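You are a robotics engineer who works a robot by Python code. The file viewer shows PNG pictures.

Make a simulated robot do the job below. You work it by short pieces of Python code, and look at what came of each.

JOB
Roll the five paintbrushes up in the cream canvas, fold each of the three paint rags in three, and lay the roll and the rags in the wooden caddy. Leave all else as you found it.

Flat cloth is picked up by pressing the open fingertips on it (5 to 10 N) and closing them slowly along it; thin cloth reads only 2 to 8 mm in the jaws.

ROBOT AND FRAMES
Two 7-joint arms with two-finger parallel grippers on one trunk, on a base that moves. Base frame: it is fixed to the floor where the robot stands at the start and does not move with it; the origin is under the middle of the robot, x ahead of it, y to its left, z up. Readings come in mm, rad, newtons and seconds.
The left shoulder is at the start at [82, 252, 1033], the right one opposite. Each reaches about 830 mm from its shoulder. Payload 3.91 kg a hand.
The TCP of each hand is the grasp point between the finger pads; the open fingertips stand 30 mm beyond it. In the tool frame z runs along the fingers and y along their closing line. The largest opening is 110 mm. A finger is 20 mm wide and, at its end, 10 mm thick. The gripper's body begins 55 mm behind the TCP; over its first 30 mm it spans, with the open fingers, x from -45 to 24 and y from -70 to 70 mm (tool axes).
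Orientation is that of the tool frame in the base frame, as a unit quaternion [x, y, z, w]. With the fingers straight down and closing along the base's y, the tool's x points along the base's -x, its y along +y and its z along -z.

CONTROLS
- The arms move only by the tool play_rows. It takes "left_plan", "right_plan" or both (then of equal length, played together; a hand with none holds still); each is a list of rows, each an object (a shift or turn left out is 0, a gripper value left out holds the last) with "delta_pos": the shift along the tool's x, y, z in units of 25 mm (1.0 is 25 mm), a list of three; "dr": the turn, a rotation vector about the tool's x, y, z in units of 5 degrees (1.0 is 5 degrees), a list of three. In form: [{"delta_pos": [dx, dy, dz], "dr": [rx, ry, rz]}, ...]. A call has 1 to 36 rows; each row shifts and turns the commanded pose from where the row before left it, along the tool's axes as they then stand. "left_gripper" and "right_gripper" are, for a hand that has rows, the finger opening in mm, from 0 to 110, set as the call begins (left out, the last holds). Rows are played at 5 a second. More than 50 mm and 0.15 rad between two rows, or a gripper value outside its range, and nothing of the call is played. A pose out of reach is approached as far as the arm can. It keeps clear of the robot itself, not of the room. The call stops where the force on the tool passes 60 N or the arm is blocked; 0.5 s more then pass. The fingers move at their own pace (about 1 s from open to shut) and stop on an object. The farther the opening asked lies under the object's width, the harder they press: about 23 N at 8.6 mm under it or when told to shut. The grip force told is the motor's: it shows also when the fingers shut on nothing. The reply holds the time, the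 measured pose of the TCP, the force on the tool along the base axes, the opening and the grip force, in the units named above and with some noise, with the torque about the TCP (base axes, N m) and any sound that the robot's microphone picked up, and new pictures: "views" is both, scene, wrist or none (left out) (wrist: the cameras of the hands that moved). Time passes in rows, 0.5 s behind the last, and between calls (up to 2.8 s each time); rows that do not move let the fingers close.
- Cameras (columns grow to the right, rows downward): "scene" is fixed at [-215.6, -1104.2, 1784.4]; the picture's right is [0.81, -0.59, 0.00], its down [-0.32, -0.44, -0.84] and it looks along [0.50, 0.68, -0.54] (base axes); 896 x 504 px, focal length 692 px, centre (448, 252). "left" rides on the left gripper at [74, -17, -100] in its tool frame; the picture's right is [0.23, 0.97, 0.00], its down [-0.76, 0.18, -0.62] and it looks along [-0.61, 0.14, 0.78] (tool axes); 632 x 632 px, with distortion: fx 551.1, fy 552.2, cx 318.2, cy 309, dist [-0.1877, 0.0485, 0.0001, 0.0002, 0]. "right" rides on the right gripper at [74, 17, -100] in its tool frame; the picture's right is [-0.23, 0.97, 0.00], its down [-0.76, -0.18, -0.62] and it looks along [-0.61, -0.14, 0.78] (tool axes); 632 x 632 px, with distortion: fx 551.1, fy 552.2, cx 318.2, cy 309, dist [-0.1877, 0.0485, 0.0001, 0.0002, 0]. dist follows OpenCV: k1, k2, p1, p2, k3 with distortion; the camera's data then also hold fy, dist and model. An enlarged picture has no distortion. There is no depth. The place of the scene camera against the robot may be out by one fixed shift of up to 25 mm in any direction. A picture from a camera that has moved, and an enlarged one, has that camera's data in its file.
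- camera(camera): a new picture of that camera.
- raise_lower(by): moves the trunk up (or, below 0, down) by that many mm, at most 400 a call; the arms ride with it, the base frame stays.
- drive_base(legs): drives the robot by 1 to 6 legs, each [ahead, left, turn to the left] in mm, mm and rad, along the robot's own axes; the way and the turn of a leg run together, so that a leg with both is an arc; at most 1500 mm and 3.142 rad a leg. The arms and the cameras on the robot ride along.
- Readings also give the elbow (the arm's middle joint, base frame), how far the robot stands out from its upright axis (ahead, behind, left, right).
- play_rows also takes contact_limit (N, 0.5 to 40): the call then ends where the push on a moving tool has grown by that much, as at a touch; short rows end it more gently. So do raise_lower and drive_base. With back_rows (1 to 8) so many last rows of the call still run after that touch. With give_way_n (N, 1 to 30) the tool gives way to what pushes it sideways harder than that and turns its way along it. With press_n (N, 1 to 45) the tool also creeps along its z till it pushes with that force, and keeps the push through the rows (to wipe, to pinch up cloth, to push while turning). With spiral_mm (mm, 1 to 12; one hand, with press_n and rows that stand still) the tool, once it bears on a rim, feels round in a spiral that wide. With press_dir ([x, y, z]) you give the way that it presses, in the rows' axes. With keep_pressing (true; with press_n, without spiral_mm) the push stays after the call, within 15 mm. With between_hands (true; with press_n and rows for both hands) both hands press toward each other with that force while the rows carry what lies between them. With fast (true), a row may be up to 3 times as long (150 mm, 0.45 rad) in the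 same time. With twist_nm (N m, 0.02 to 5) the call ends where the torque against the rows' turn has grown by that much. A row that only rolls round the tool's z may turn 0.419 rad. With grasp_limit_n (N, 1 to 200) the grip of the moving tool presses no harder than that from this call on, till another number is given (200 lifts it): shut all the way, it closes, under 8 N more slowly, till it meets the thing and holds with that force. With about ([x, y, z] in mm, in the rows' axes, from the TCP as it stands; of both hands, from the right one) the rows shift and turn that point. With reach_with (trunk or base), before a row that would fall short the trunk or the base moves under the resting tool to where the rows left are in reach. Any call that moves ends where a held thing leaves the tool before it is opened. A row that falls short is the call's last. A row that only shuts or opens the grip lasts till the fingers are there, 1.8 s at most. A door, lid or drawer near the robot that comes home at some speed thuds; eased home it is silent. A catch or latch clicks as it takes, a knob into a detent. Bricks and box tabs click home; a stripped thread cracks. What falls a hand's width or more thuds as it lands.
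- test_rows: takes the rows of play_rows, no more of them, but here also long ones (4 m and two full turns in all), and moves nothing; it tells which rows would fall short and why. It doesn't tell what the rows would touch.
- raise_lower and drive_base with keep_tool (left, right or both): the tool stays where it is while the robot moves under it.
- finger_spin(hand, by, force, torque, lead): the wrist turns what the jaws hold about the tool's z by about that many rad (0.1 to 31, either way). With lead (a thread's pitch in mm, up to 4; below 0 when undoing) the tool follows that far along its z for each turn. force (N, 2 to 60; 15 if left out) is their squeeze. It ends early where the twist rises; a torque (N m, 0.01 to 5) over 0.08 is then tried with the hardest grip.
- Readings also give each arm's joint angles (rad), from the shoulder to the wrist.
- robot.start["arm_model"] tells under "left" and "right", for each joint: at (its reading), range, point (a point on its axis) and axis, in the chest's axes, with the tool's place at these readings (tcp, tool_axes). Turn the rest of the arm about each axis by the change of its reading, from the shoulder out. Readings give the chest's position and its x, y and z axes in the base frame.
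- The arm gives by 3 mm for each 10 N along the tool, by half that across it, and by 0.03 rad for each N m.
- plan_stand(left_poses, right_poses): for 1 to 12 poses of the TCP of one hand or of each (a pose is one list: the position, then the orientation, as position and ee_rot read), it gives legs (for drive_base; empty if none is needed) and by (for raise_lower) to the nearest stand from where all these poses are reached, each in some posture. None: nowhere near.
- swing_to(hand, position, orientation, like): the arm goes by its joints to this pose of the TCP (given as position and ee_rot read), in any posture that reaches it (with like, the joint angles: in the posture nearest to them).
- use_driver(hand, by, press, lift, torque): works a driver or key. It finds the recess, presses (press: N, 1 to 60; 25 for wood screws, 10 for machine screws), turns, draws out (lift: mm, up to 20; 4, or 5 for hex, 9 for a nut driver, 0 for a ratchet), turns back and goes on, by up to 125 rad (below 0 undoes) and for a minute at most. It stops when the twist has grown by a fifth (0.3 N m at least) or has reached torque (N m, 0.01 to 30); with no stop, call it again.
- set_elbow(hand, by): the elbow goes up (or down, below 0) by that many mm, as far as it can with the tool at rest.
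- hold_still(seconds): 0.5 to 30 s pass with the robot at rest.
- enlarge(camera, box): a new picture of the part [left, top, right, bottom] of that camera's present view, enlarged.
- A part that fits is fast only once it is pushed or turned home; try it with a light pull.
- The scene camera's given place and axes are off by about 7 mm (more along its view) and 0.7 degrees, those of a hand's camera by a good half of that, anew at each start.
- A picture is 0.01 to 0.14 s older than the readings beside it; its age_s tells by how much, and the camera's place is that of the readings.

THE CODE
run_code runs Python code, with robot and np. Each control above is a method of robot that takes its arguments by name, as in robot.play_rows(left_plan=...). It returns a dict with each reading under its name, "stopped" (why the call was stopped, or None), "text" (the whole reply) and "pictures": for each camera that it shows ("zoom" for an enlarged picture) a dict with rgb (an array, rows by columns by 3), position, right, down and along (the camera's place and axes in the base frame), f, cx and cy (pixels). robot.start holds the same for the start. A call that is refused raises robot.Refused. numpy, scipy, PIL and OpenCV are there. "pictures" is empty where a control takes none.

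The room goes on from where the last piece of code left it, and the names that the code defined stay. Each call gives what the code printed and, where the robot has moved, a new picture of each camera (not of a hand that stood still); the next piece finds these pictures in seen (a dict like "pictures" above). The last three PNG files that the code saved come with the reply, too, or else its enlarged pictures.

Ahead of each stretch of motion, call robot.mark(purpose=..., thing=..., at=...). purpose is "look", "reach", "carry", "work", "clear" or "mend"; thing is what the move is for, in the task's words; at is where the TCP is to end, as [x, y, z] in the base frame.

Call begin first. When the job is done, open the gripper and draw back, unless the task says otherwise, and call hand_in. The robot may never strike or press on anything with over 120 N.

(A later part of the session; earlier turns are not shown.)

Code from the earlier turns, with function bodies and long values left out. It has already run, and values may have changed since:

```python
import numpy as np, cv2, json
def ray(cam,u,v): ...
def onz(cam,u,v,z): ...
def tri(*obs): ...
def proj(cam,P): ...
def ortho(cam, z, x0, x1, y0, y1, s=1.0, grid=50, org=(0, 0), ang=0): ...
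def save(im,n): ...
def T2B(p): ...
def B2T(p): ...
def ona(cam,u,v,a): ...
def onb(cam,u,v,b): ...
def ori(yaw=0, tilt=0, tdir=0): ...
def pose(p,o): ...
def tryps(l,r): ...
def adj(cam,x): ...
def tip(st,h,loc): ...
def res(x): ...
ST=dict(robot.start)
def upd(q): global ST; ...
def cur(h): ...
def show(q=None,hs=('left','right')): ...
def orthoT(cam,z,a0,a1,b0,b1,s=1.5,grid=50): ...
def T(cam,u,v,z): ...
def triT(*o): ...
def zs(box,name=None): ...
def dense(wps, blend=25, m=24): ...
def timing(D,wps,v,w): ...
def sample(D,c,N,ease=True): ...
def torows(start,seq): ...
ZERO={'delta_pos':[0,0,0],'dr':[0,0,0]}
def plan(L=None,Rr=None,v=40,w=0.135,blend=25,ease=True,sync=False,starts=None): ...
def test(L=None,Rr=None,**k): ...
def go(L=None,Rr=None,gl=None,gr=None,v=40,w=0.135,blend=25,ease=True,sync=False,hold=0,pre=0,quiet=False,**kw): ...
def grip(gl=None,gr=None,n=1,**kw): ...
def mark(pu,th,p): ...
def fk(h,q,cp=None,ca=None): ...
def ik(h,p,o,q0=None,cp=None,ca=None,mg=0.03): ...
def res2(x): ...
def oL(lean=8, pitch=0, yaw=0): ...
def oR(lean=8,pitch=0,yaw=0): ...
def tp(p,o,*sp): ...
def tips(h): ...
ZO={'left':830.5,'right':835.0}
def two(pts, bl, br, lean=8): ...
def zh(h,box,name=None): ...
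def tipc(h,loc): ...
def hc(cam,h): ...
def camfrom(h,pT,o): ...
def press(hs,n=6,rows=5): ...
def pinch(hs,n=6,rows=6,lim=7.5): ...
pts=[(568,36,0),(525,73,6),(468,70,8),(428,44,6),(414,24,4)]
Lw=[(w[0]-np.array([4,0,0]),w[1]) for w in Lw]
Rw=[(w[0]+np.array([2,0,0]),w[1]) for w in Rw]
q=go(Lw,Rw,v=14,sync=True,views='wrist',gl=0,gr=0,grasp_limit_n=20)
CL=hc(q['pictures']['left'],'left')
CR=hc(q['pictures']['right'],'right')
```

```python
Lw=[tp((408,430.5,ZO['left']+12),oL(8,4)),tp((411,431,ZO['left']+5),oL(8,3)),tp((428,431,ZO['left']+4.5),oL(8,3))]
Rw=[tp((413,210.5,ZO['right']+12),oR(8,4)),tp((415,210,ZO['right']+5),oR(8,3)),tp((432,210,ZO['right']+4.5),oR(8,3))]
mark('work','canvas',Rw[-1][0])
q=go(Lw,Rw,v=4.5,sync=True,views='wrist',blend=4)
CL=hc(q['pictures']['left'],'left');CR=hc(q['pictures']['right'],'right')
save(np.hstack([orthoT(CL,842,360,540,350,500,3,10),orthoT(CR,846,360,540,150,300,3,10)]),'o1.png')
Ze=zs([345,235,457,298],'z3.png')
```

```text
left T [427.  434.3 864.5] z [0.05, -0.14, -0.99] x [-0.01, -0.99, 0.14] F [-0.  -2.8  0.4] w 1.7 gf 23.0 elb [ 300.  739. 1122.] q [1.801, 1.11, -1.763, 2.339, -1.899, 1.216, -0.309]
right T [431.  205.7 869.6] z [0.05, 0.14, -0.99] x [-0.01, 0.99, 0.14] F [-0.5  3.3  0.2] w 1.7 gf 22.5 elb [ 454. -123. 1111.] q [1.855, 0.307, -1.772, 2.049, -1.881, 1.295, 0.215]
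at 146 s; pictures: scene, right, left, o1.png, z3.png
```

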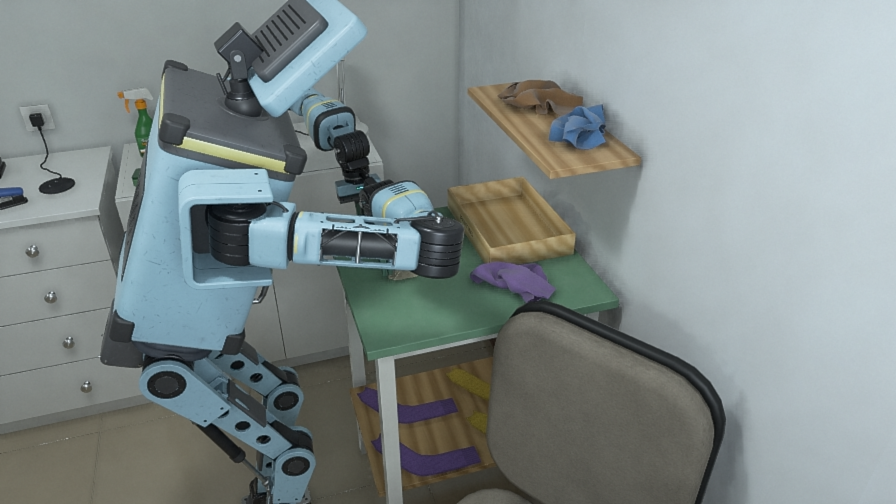

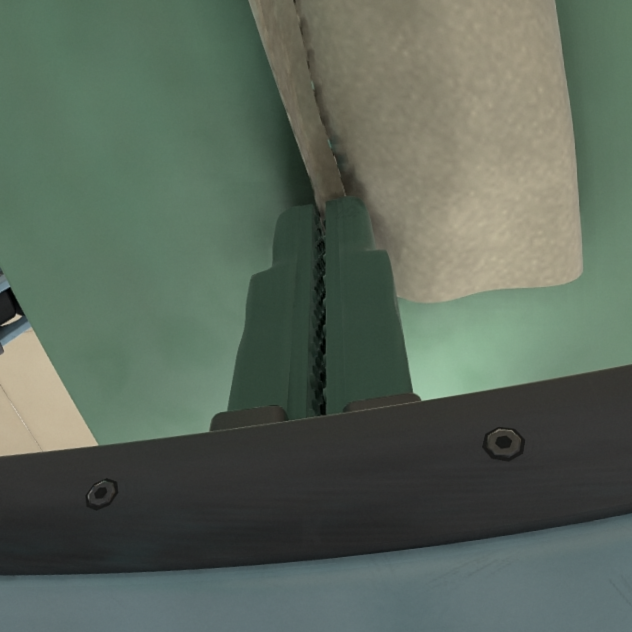

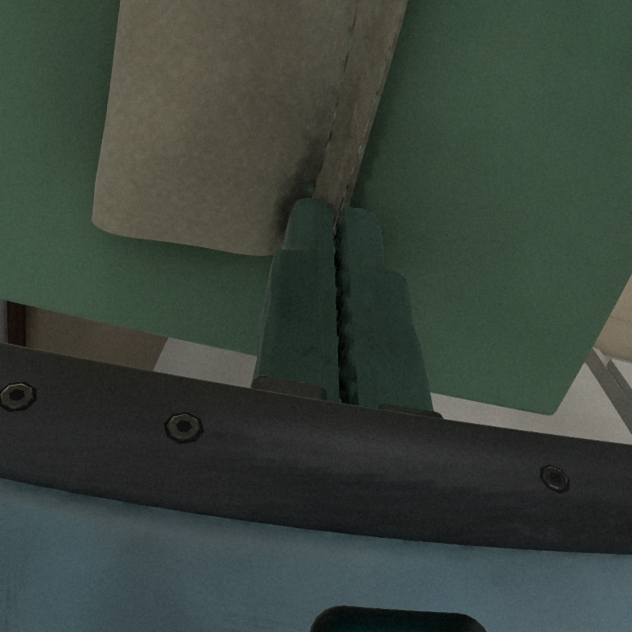

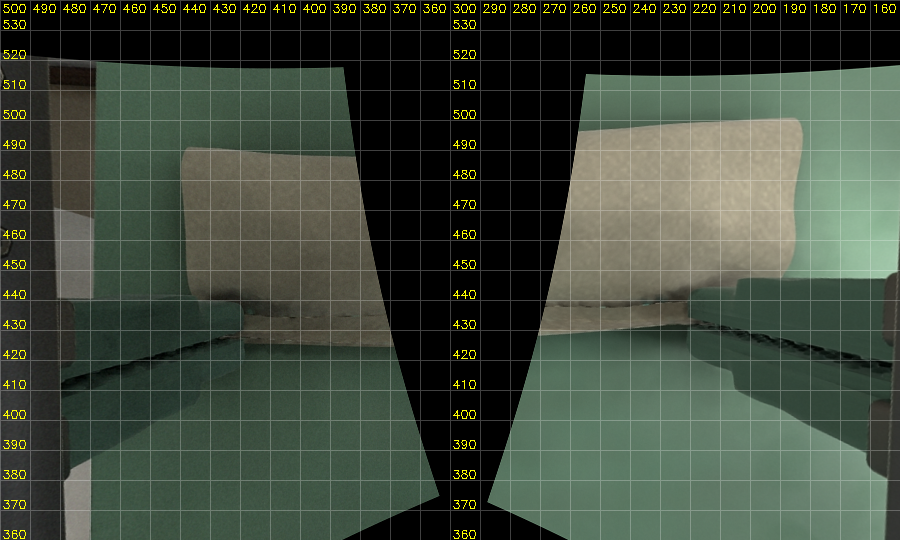

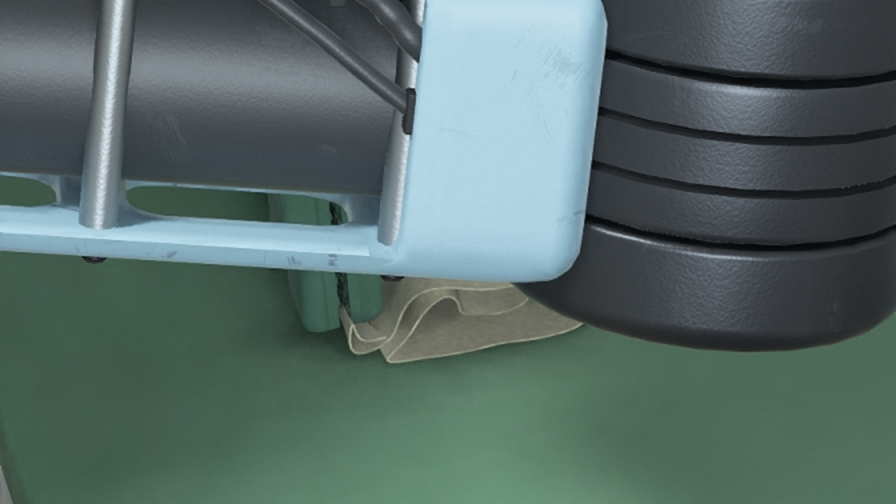

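```python
q=go([tp((416,429.5,ZO['left']+9),oL(8,0))],[tp((420,211.5,ZO['right']+9),oR(8,0))],v=6,sync=True,quiet=True)
Lw=[tp((415,429.5,ZO['left']+4.5),oL(8,0),4),tp((400,429.5,ZO['left']+6),oL(8,0),5),tp((388,429.5,ZO['left']+14),oL(8,-5),6),tp((395,432,ZO['left']+48),oL(8,-8),15)]
Rw=[tp((419,211.5,ZO['right']+4.5),oR(8,0),4),tp((404,211.5,ZO['right']+6),oR(8,0),5),tp((392,211.5,ZO['right']+14),oR(8,-5),6),tp((399,210,ZO['right']+48),oR(8,-8),15)]
test(Lw,Rw,sync=True)
mark('clear','canvas',Rw[-1][0])
q=go(Lw,Rw,sync=True,gl=26,gr=26,pre=2,views='wrist',grasp_limit_n=200,blend=4)
CL=hc(q['pictures']['left'],'left');CR=hc(q['pictures']['right'],'right')
save(np.hstack([orthoT(CL,836,360,540,350,500,3,10),orthoT(CR,840,360,540,150,300,3,10)]),'o1.png')
Ze=zs([345,235,457,298],'z3.png')
```

```text
every row is in reach
left T [399.3 436.8 909. ] z [-0.13, -0.14, -0.98] x [0.03, -0.99, 0.14] F [0.3 0.2 0. ] w 25.8 gf 0.0 elb [ 298.  742. 1141.] q [1.888, 1.129, -1.707, 2.354, -1.587, 1.349, -0.349]
right T [403.2 206.7 913.4] z [-0.14, 0.14, -0.98] x [0.02, 0.99, 0.14] F [-0.2 -0.2 -0.3] w 25.8 gf 0.0 elb [ 455. -127. 1125.] q [1.887, 0.319, -1.669, 2.059, -1.609, 1.342, 0.18]
at 150 s; pictures: scene, right, left, o1.png, z3.png
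```

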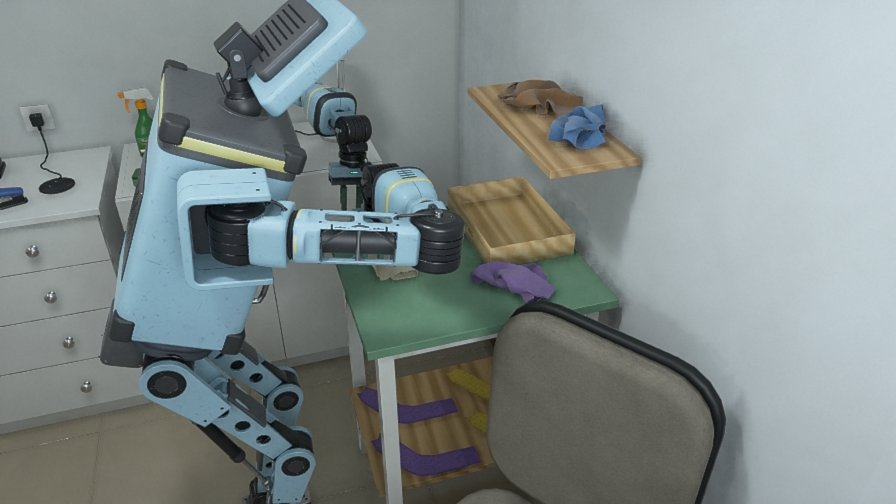

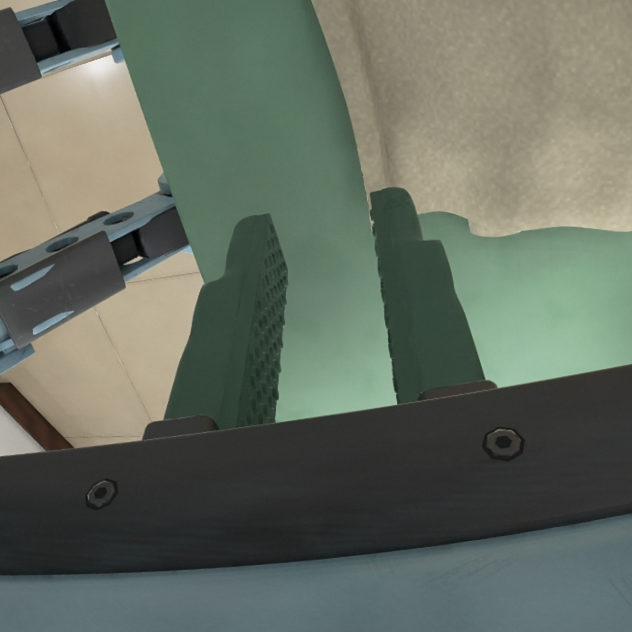

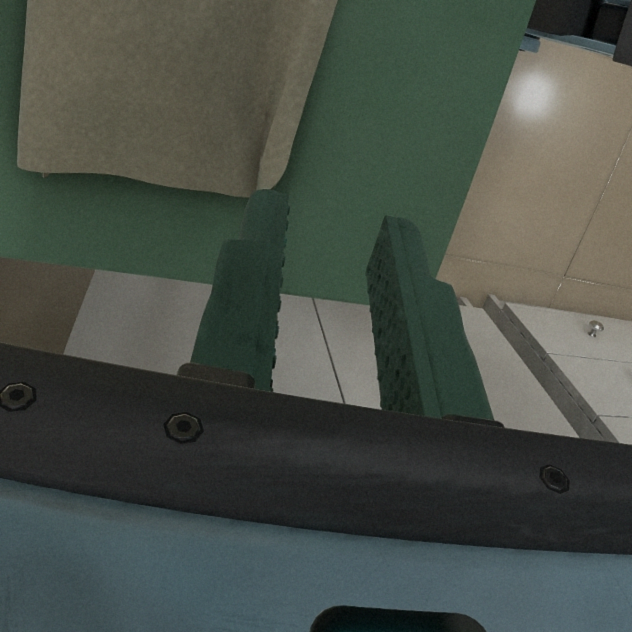

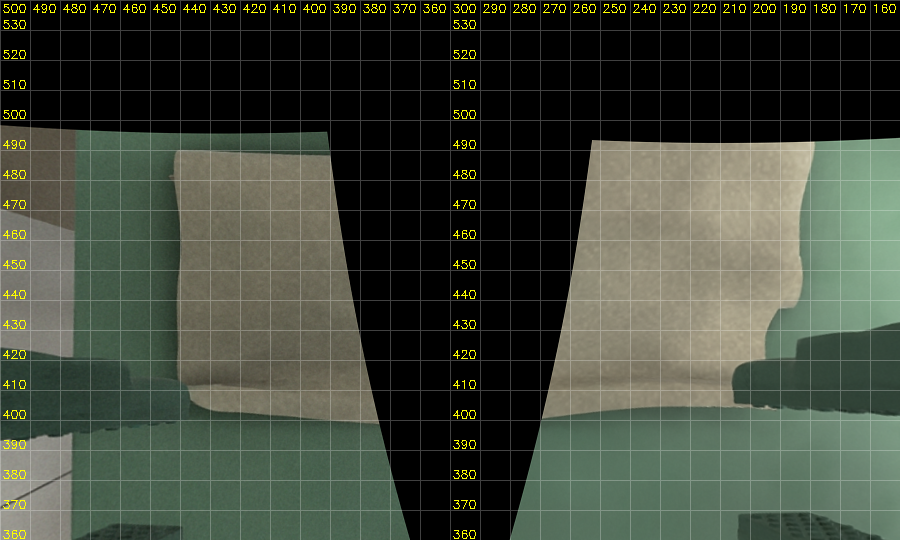

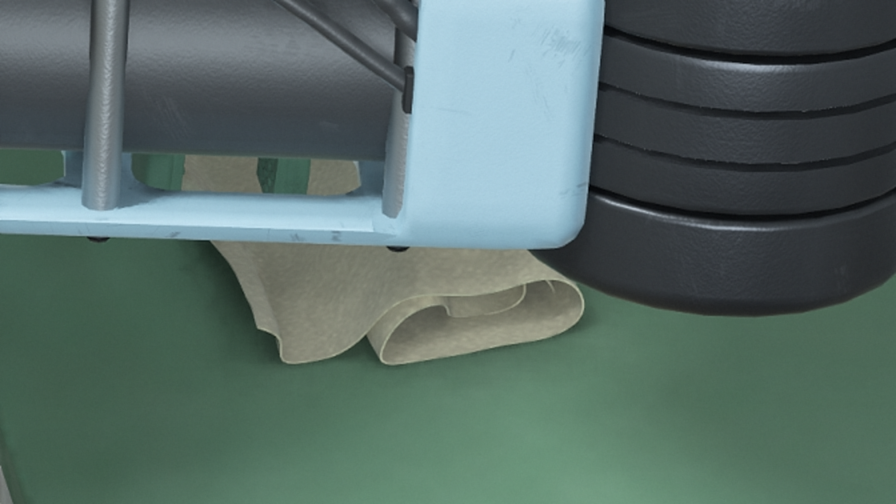

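```python
show()
Zs=zs([485,70,625,160],'z1.png')
save(orthoT(Zs,1178,680,1000,-50,520,1.8,25),'o1.png')
```

```text
left T [399.3 436.8 909. ] z [-0.13, -0.14, -0.98] x [0.03, -0.99, 0.14] F [0.3 0.2 0. ] w 25.8 gf 0.0 elb [ 298.  742. 1141.] q [1.888, 1.129, -1.707, 2.354, -1.587, 1.349, -0.349]
right T [403.2 206.7 913.4] z [-0.14, 0.14, -0.98] x [0.02, 0.99, 0.14] F [-0.2 -0.2 -0.3] w 25.8 gf 0.0 elb [ 455. -127. 1125.] q [1.887, 0.319, -1.669, 2.059, -1.609, 1.342, 0.18]
at 150 s; pictures: z1.png, o1.png
```

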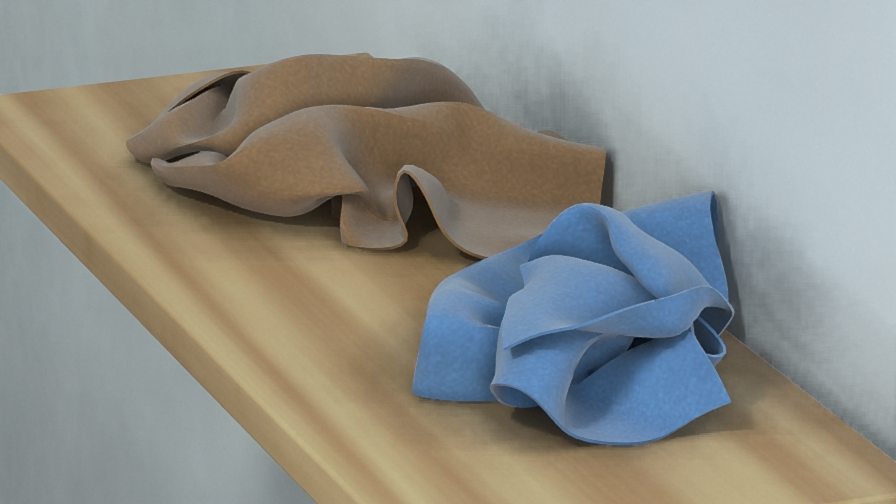

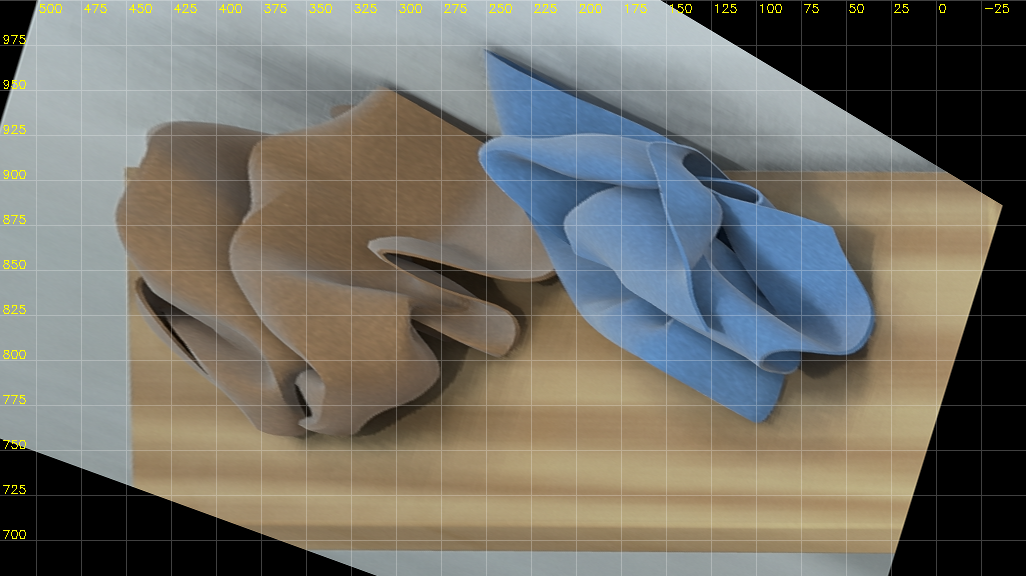

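```python
Lw=[tp((440,410,895),oL(8)),tp((465,322,885),oL(0),22),tp((465,322,872),oL(0),12)]
Rw=[tp((470,150,930),oR(8)),tp((590,70,985),ori(-35,10,0))]
test(Lw,Rw)
mark('reach','canvas roll',tp((465,322,832),oL(0))[0])
q=go(Lw,Rw,v=35,gl=82,gr=30,views='wrist')
CL=hc(q['pictures']['left'],'left');CR=hc(q['pictures']['right'],'right')
save(orthoT(CL,842,360,560,220,460,3,10),'o1.png')
save(orthoT(CR,850,560,860,-60,240,2.5,25),'o2.png')
PUR0=CR
```

```text
every row is in reach
left T [465.  321.7 900.6] z [-0.0, 0.0, -1.0] x [-0.0, -1.0, -0.0] F [-0.   0.1 -0.1] w 81.9 gf 0.0 elb [ 418.  622. 1137.] q [1.915, 0.618, -1.724, 2.114, -1.724, 1.438, -0.063]
right T [ 585.1   70.3 1014.3] z [0.17, 0.0, -0.99] x [-0.81, 0.57, -0.14] F [-0.4  0.4 -0.2] w 29.9 gf 0.0 elb [ 423. -210. 1198.] q [2.115, 0.59, -1.613, 1.822, -1.627, 1.513, -1.293]
at 153 s; pictures: scene, right, left, o1.png, o2.png
```

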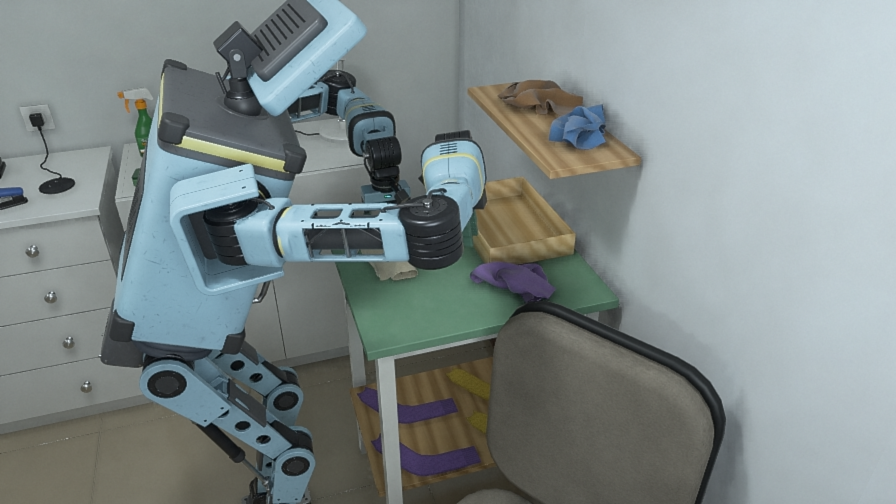

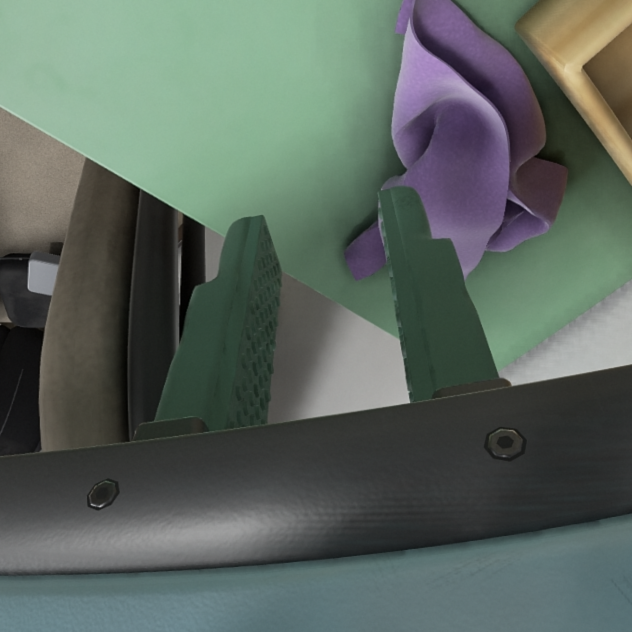

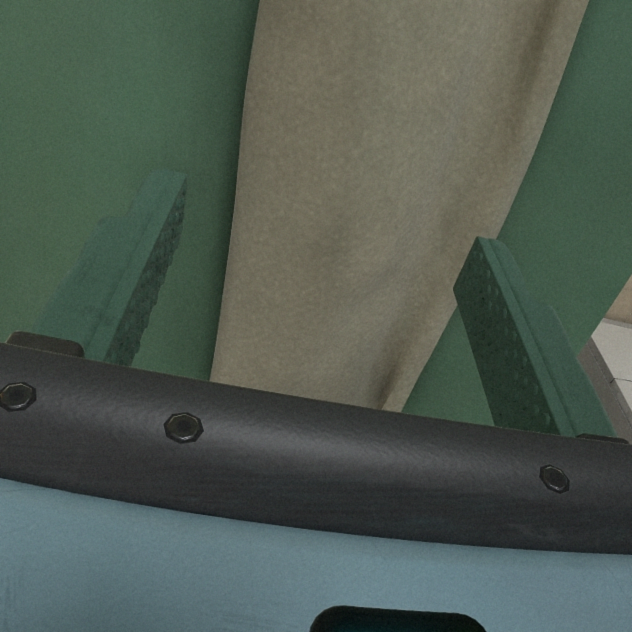

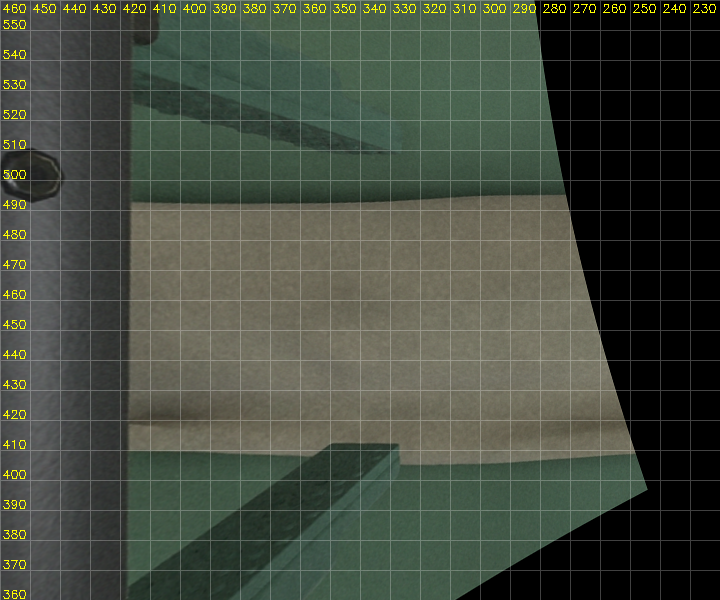

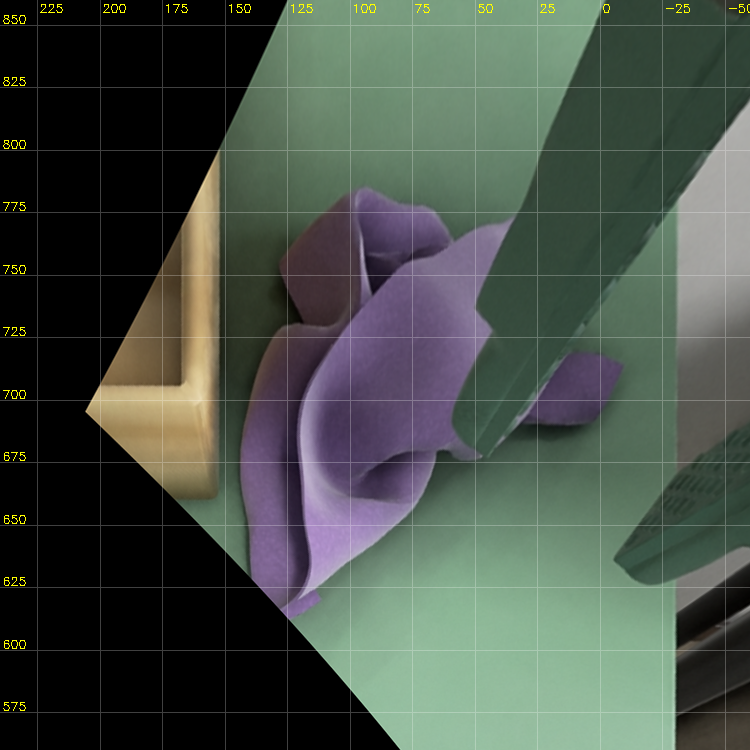

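```python
q=go([tp((465,322,831.5),oL(0))],None,v=14,quiet=True)
q=grip(gl=20,n=8,grasp_limit_n=7.5)
q=grip(gl=20,n=3,grasp_limit_n=12,views='wrist')
Ze=zs([345,235,457,298],'z3.png')
```

```text
left T [464.8 321.5 862.1] z [-0.0, 0.0, -1.0] x [-0.0, -1.0, -0.0] F [-0.2  0.2  2.1] w 52.0 gf 5.9 elb [ 418.  619. 1119.] q [1.862, 0.606, -1.784, 2.08, -1.806, 1.377, -0.065]
left T [464.3 321.5 862.3] z [-0.0, -0.0, -1.0] x [-0.0, -1.0, 0.0] F [-0.7  0.2  1. ] w 51.0 gf 11.2 elb [ 418.  619. 1119.] q [1.862, 0.606, -1.784, 2.08, -1.805, 1.377, -0.066]
at 160 s; pictures: scene, left, z3.png
```

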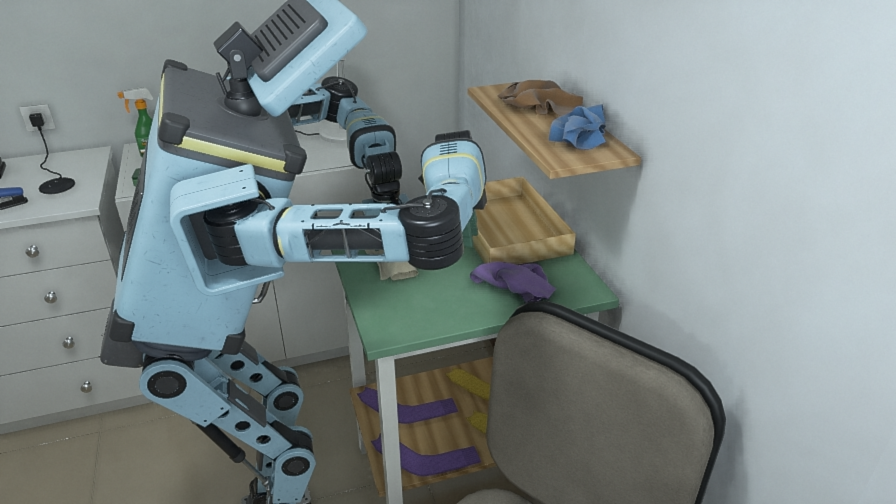

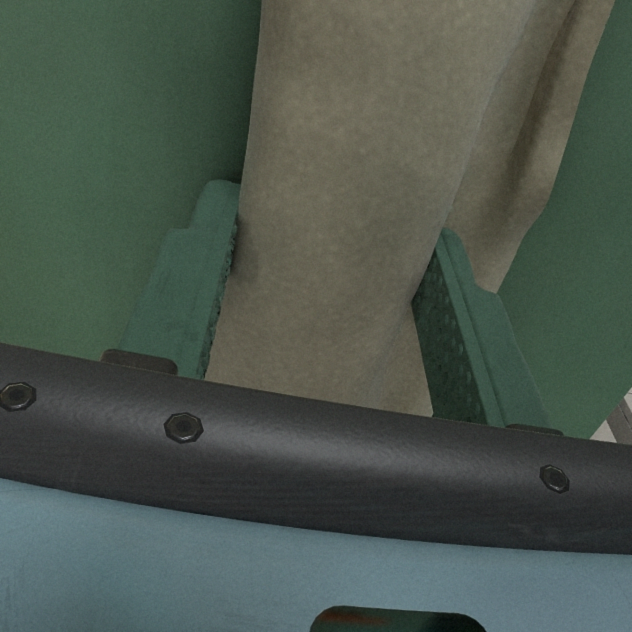

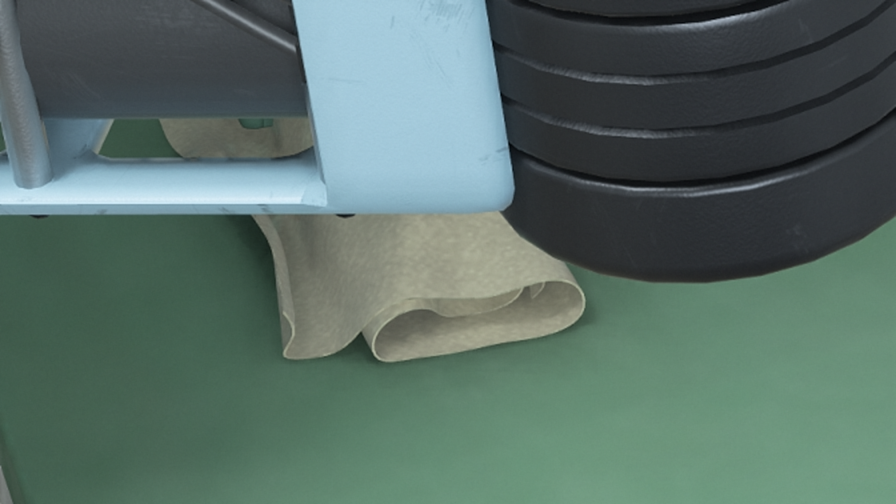

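```python
Lw=[tp((468,322,862),oL(0,8),12),tp((485,345,892),oL(0,25,-35),25),tp((505,375,890),oL(0,35,-90),25)]
test(Lw+[tp((505,440,850),oL(0,35,-90))],None)
mark('carry','canvas roll',tp((505,440,832),oL(0,0,-90))[0])
q=go(Lw,None,views='wrist')
Ze=zs([335,190,463,262],'z3.png')
```

```text
every row is in reach
left T [505.2 392.2 914.2] z [0.0, -0.57, -0.82] x [-1.0, -0.0, -0.0] F [-0.2  0.3 -1.1] w 50.7 gf 10.4 elb [ 316.  732. 1152.] q [1.993, 1.07, -1.857, 2.04, -1.271, 0.831, -2.368]
at 167 s; pictures: scene, left, z3.png
```

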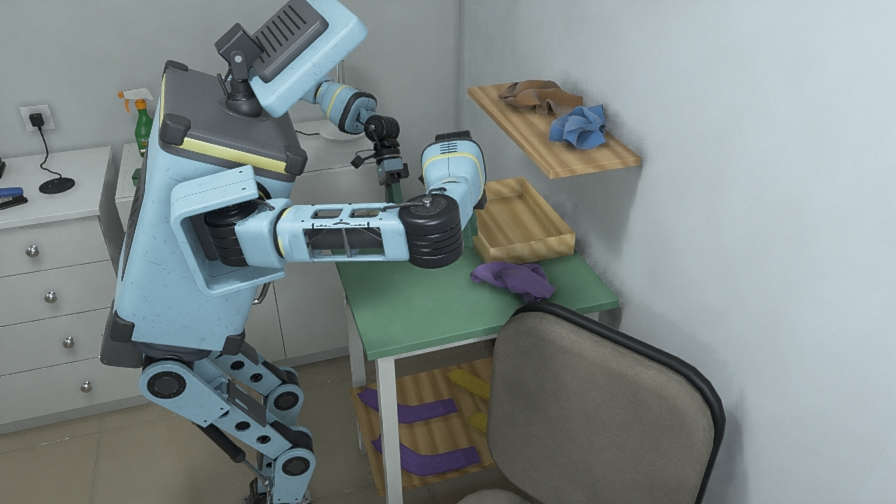

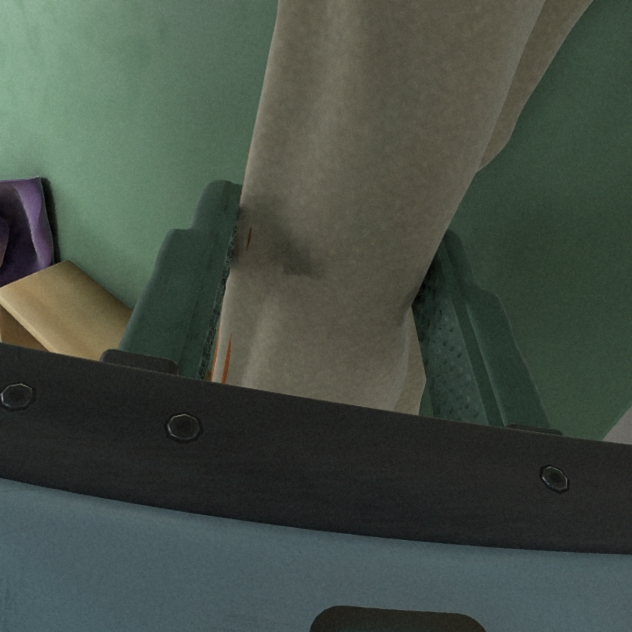

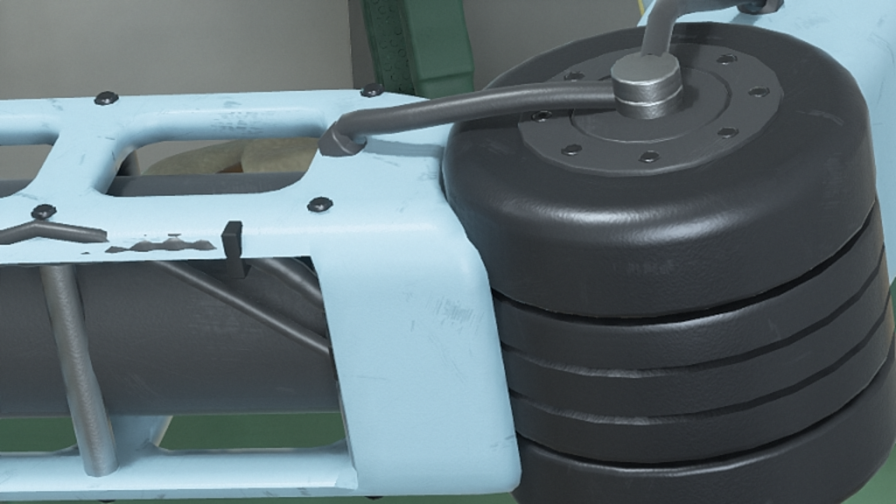

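```python
Lw=[tp((505,400,868),oL(0,35,-90),10),tp((505,432,855),oL(0,33,-90),10),tp((505,438,843),oL(0,15,-90),6),tp((505,438,833.5),oL(0,0,-90),5)]
mark('carry','canvas roll',Lw[-1][0])
q=go(Lw,None,w=0.09,blend=8,views='wrist')
```

```text
left T [504.9 438.8 864.5] z [0.01, 0.0, -1.0] x [-1.0, 0.0, -0.01] F [-0.3 -0.8  0.2] w 50.7 gf 9.9 elb [ 367.  689. 1171.] q [2.089, 0.862, -2.033, 2.033, -1.702, 1.197, -1.963]
at 171 s; pictures: scene, left
```

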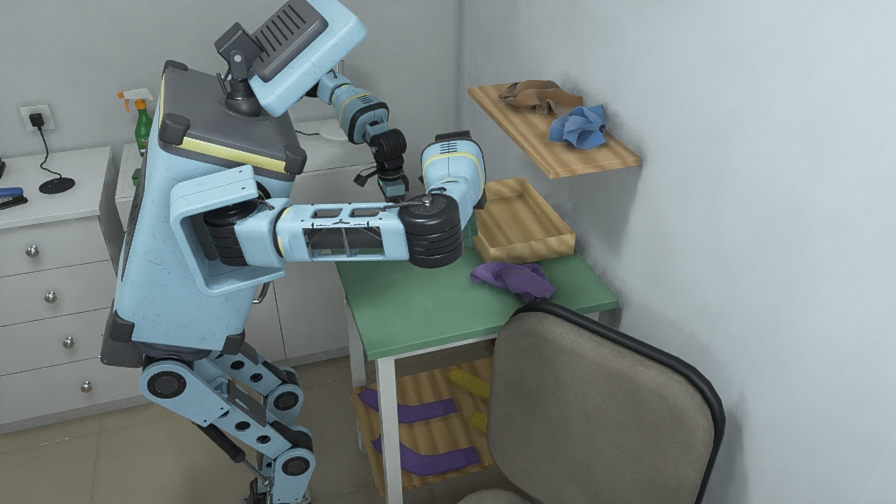

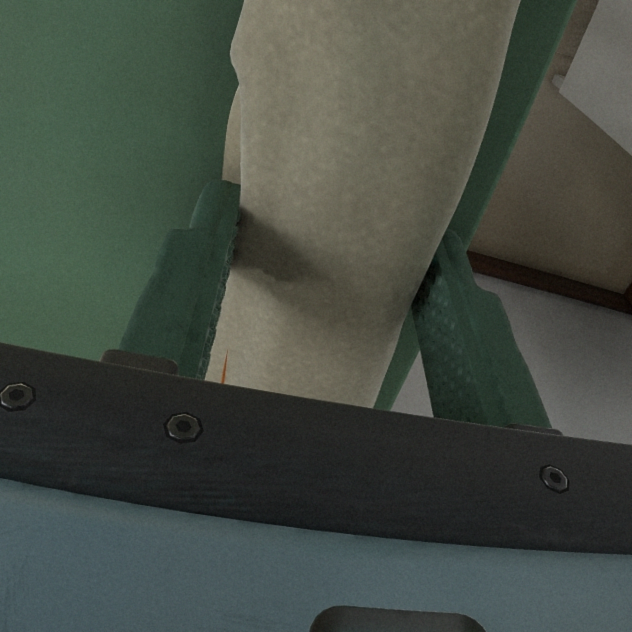

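```python
Lw=[tp((505,438,880),oL(0,0,-90),15),tp((470,420,965),oL(0,0,-90),30)]
mark('clear','canvas roll',Lw[-1][0])
q=go(Lw,None,gl=70,grasp_limit_n=200,pre=3,views='wrist')
CL=hc(q['pictures']['left'],'left')
save(orthoT(CL,842,330,680,320,520,2.5,25),'o1.png')
```

```text
left T [470.2 420.4 994.9] z [-0.01, -0.0, -1.0] x [-1.0, 0.0, 0.01] F [-0.4 -0.3  0.2] w 69.7 gf 0.1 elb [ 347.  700. 1226.] q [2.321, 0.915, -1.874, 2.206, -1.428, 1.421, -1.894]
at 174 s; pictures: scene, left, o1.png
```

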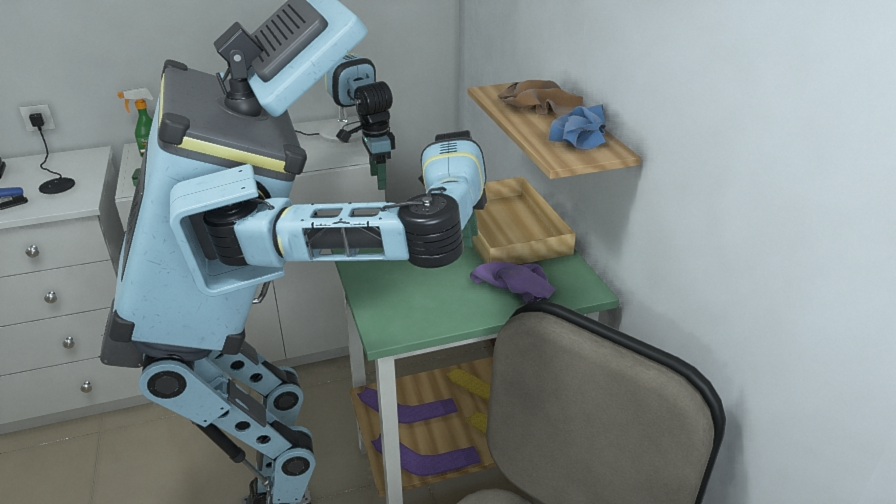

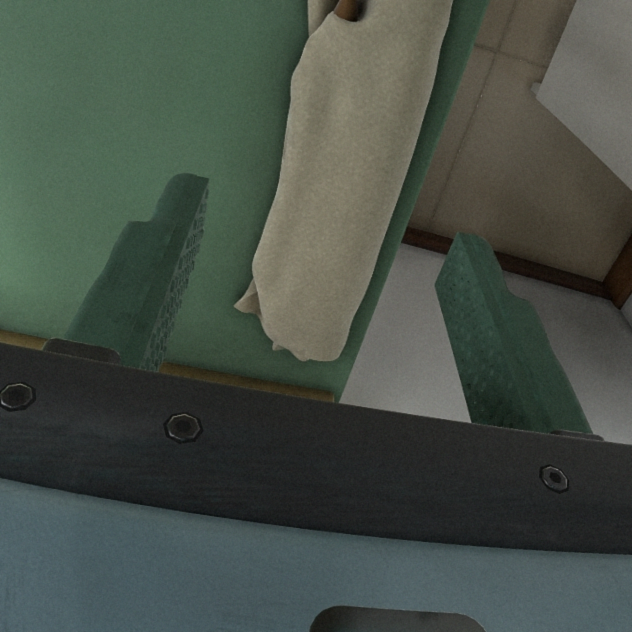

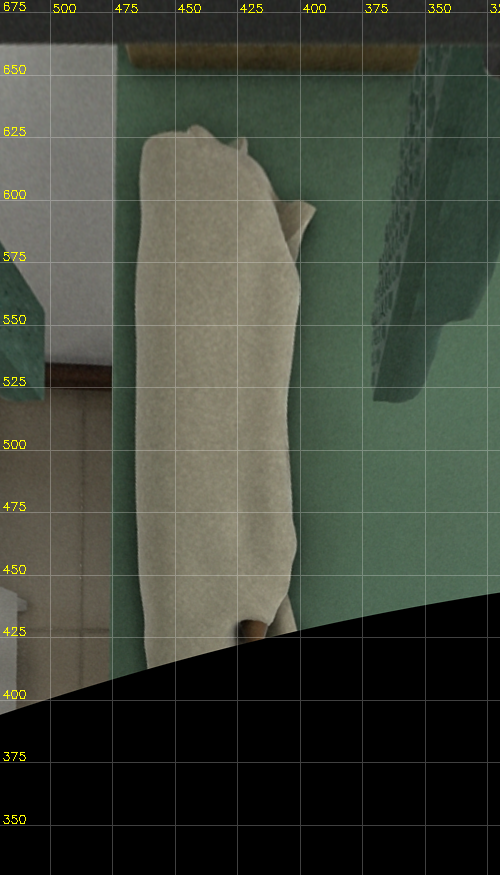

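```python
zh('left',[250,0,470,160],'z1.png');zh('left',[200,230,380,390],'z2.png')
Ze=zs([335,205,463,277],'z3.png')
```

```text
at 174 s; pictures: z1.png, z2.png, z3.png
```

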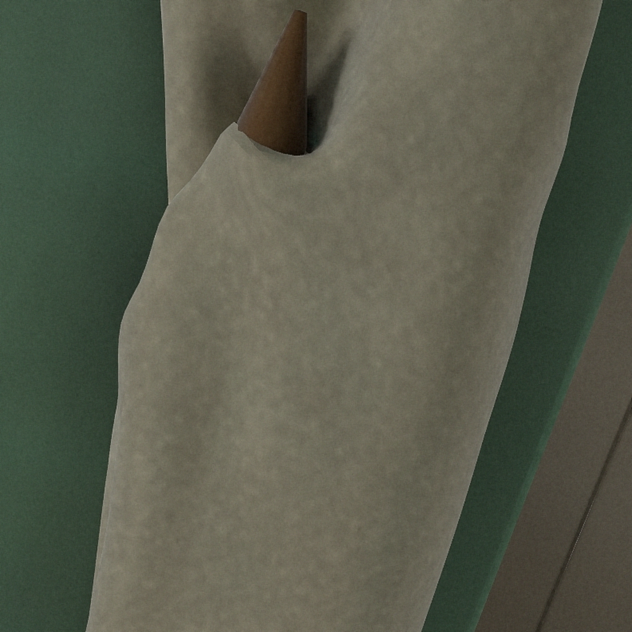

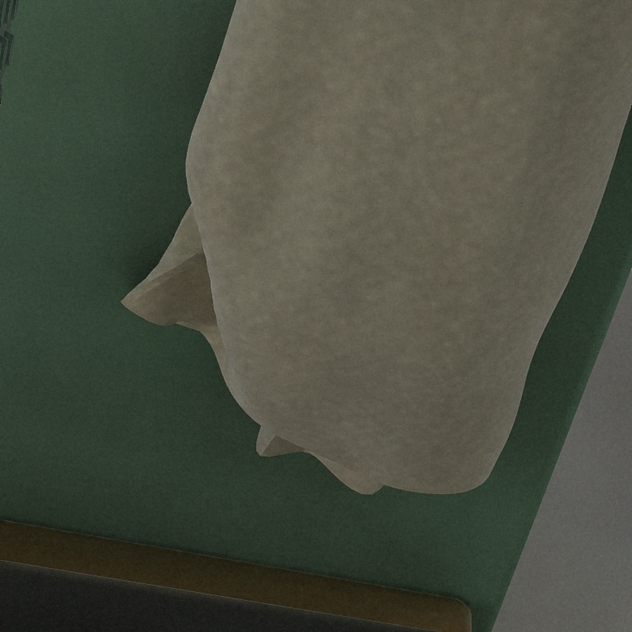

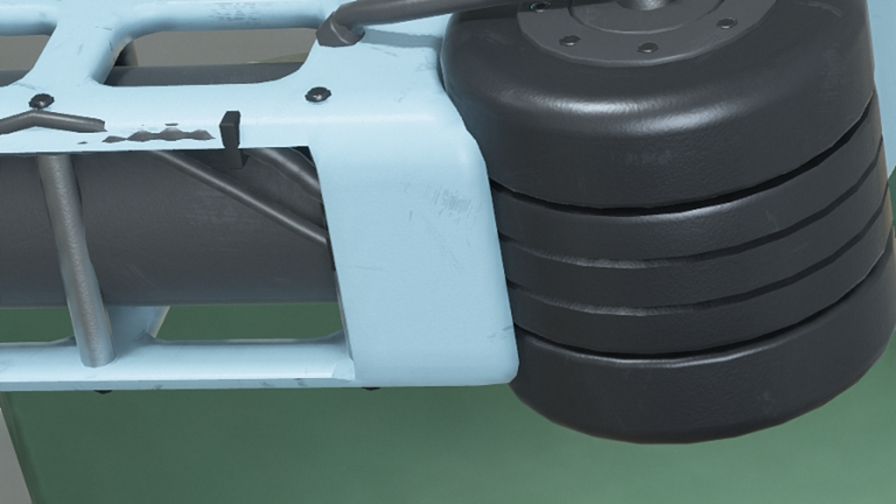

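```python
CLa=hc(zh('left',[250,0,470,160]),'left')
Lw=[tp((385,422,900),ori(0,12,180))]
test(Lw,None)
mark('mend','canvas roll',Lw[-1][0])
q=go(Lw,None,gl=40,v=30,views='wrist')
CL=hc(q['pictures']['left'],'left')
save(orthoT(CL,842,330,580,320,520,3,10),'o1.png')
```

```text
every row is in reach
left T [391.7 422.4 928.8] z [-0.21, 0.0, -0.98] x [-0.98, -0.0, 0.21] F [-0.3 -0.2  0.4] w 39.8 gf 0.0 elb [ 345.  709. 1193.] q [2.19, 0.949, -1.969, 2.342, -1.447, 1.365, -1.812]
at 176 s; pictures: scene, left, o1.png
```

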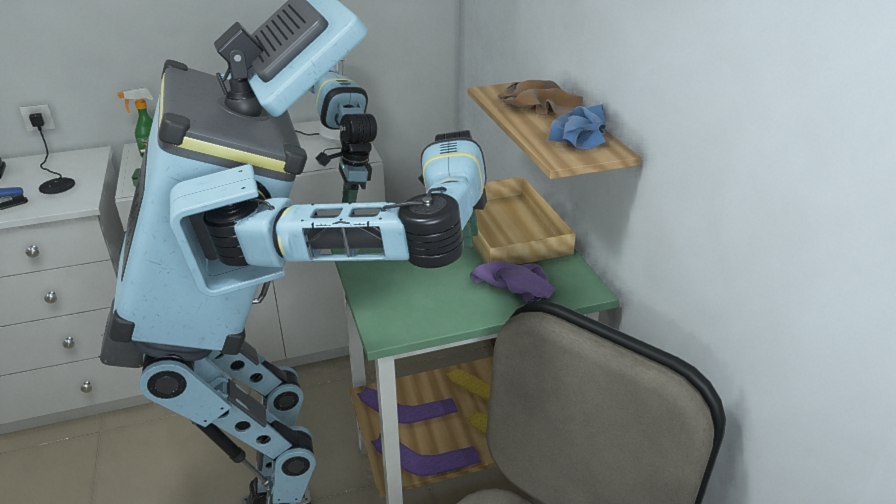

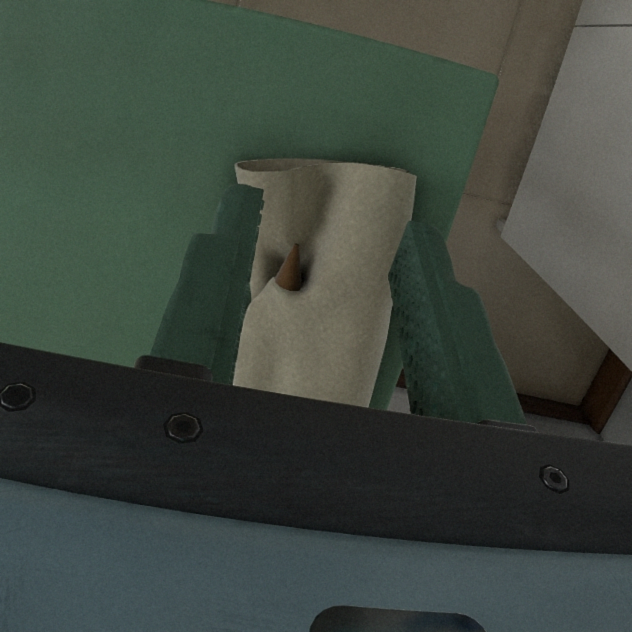

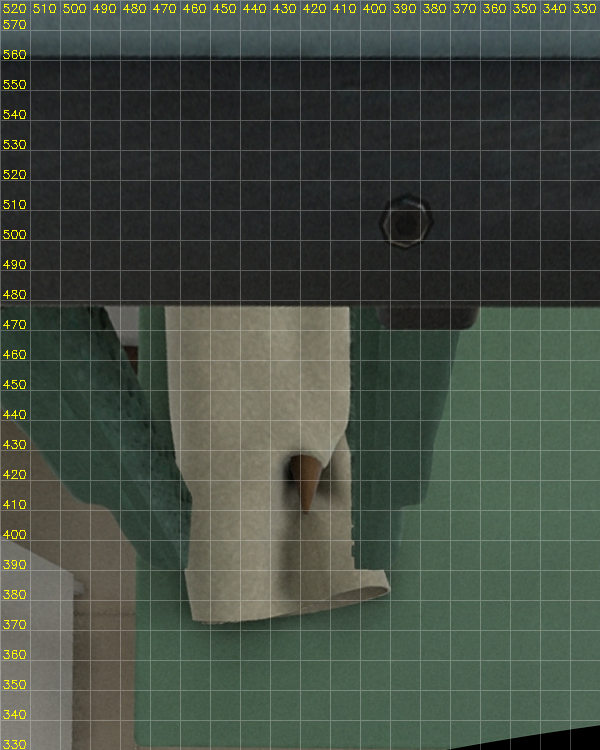

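```python
ZL=hc(zh('left',[210,140,430,360],'z1.png'),'left')
print('tip',triT((CLa,300,12),(CL,297,243)))
print('hood',triT((CLa,300,155),(CL,300,290)),triT((CLa,235,124),(CL,275,277)))
```

```text
tip (array([416.2, 420.2, 820.4]), [0.2, 0.2])
hood (array([434.4, 425.1, 826.8]), [0.0, 0.0]) (array([433.4, 413.9, 820.3]), [0.2, 0.2])
at 176 s; pictures: z1.png
```

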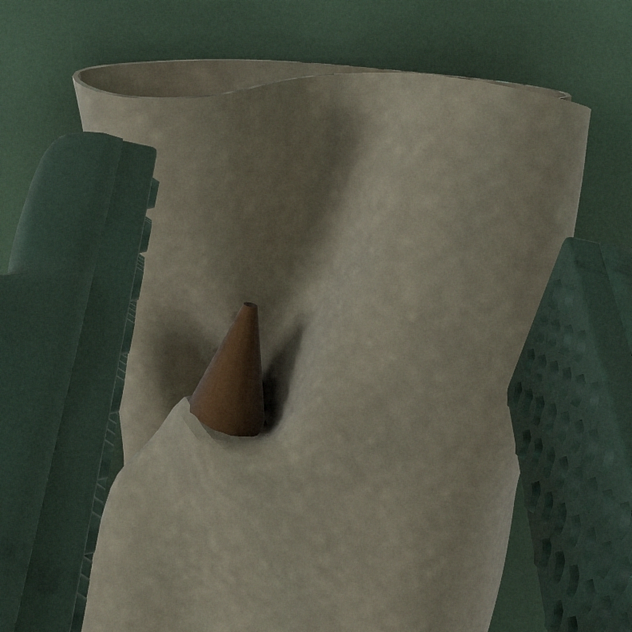

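```python
print(T(CL,297,243,837),T(CLa,300,12,837))
Lw=[tp((394,420,868),oL(0,7))]
test(Lw+[tp((394,420,832),oL(0,7))],None)
mark('mend','orange paintbrush',tp((394,420,833),oL(0,7))[0])
q=go(Lw,None,gl=3,v=25,views='wrist')
CL2=hc(q['pictures']['left'],'left')
save(orthoT(CL2,837,340,500,350,510,4,10),'o1.png')
```

```text
[410.3 418.7 837. ] [414.9 419.2 837. ]
left hand would fall short: row 12 (row 12: joint 4 at its end (1 is at the shoulder); short by 2.0 mm and 0.07 rad; another posture of the arm reaches the last pose; with reach_with the robot looks for a place from which the rows are in reach)
left T [393.1 419.9 899.4] z [0.09, -0.02, -1.0] x [-0.13, -0.99, 0.01] F [-0.1 -0.   0.3] w 3.4 gf 0.1 elb [ 334.  719. 1170.] q [2.087, 0.998, -1.998, 2.51, -1.923, 1.302, -0.148]
at 179 s; pictures: scene, left, o1.png
```

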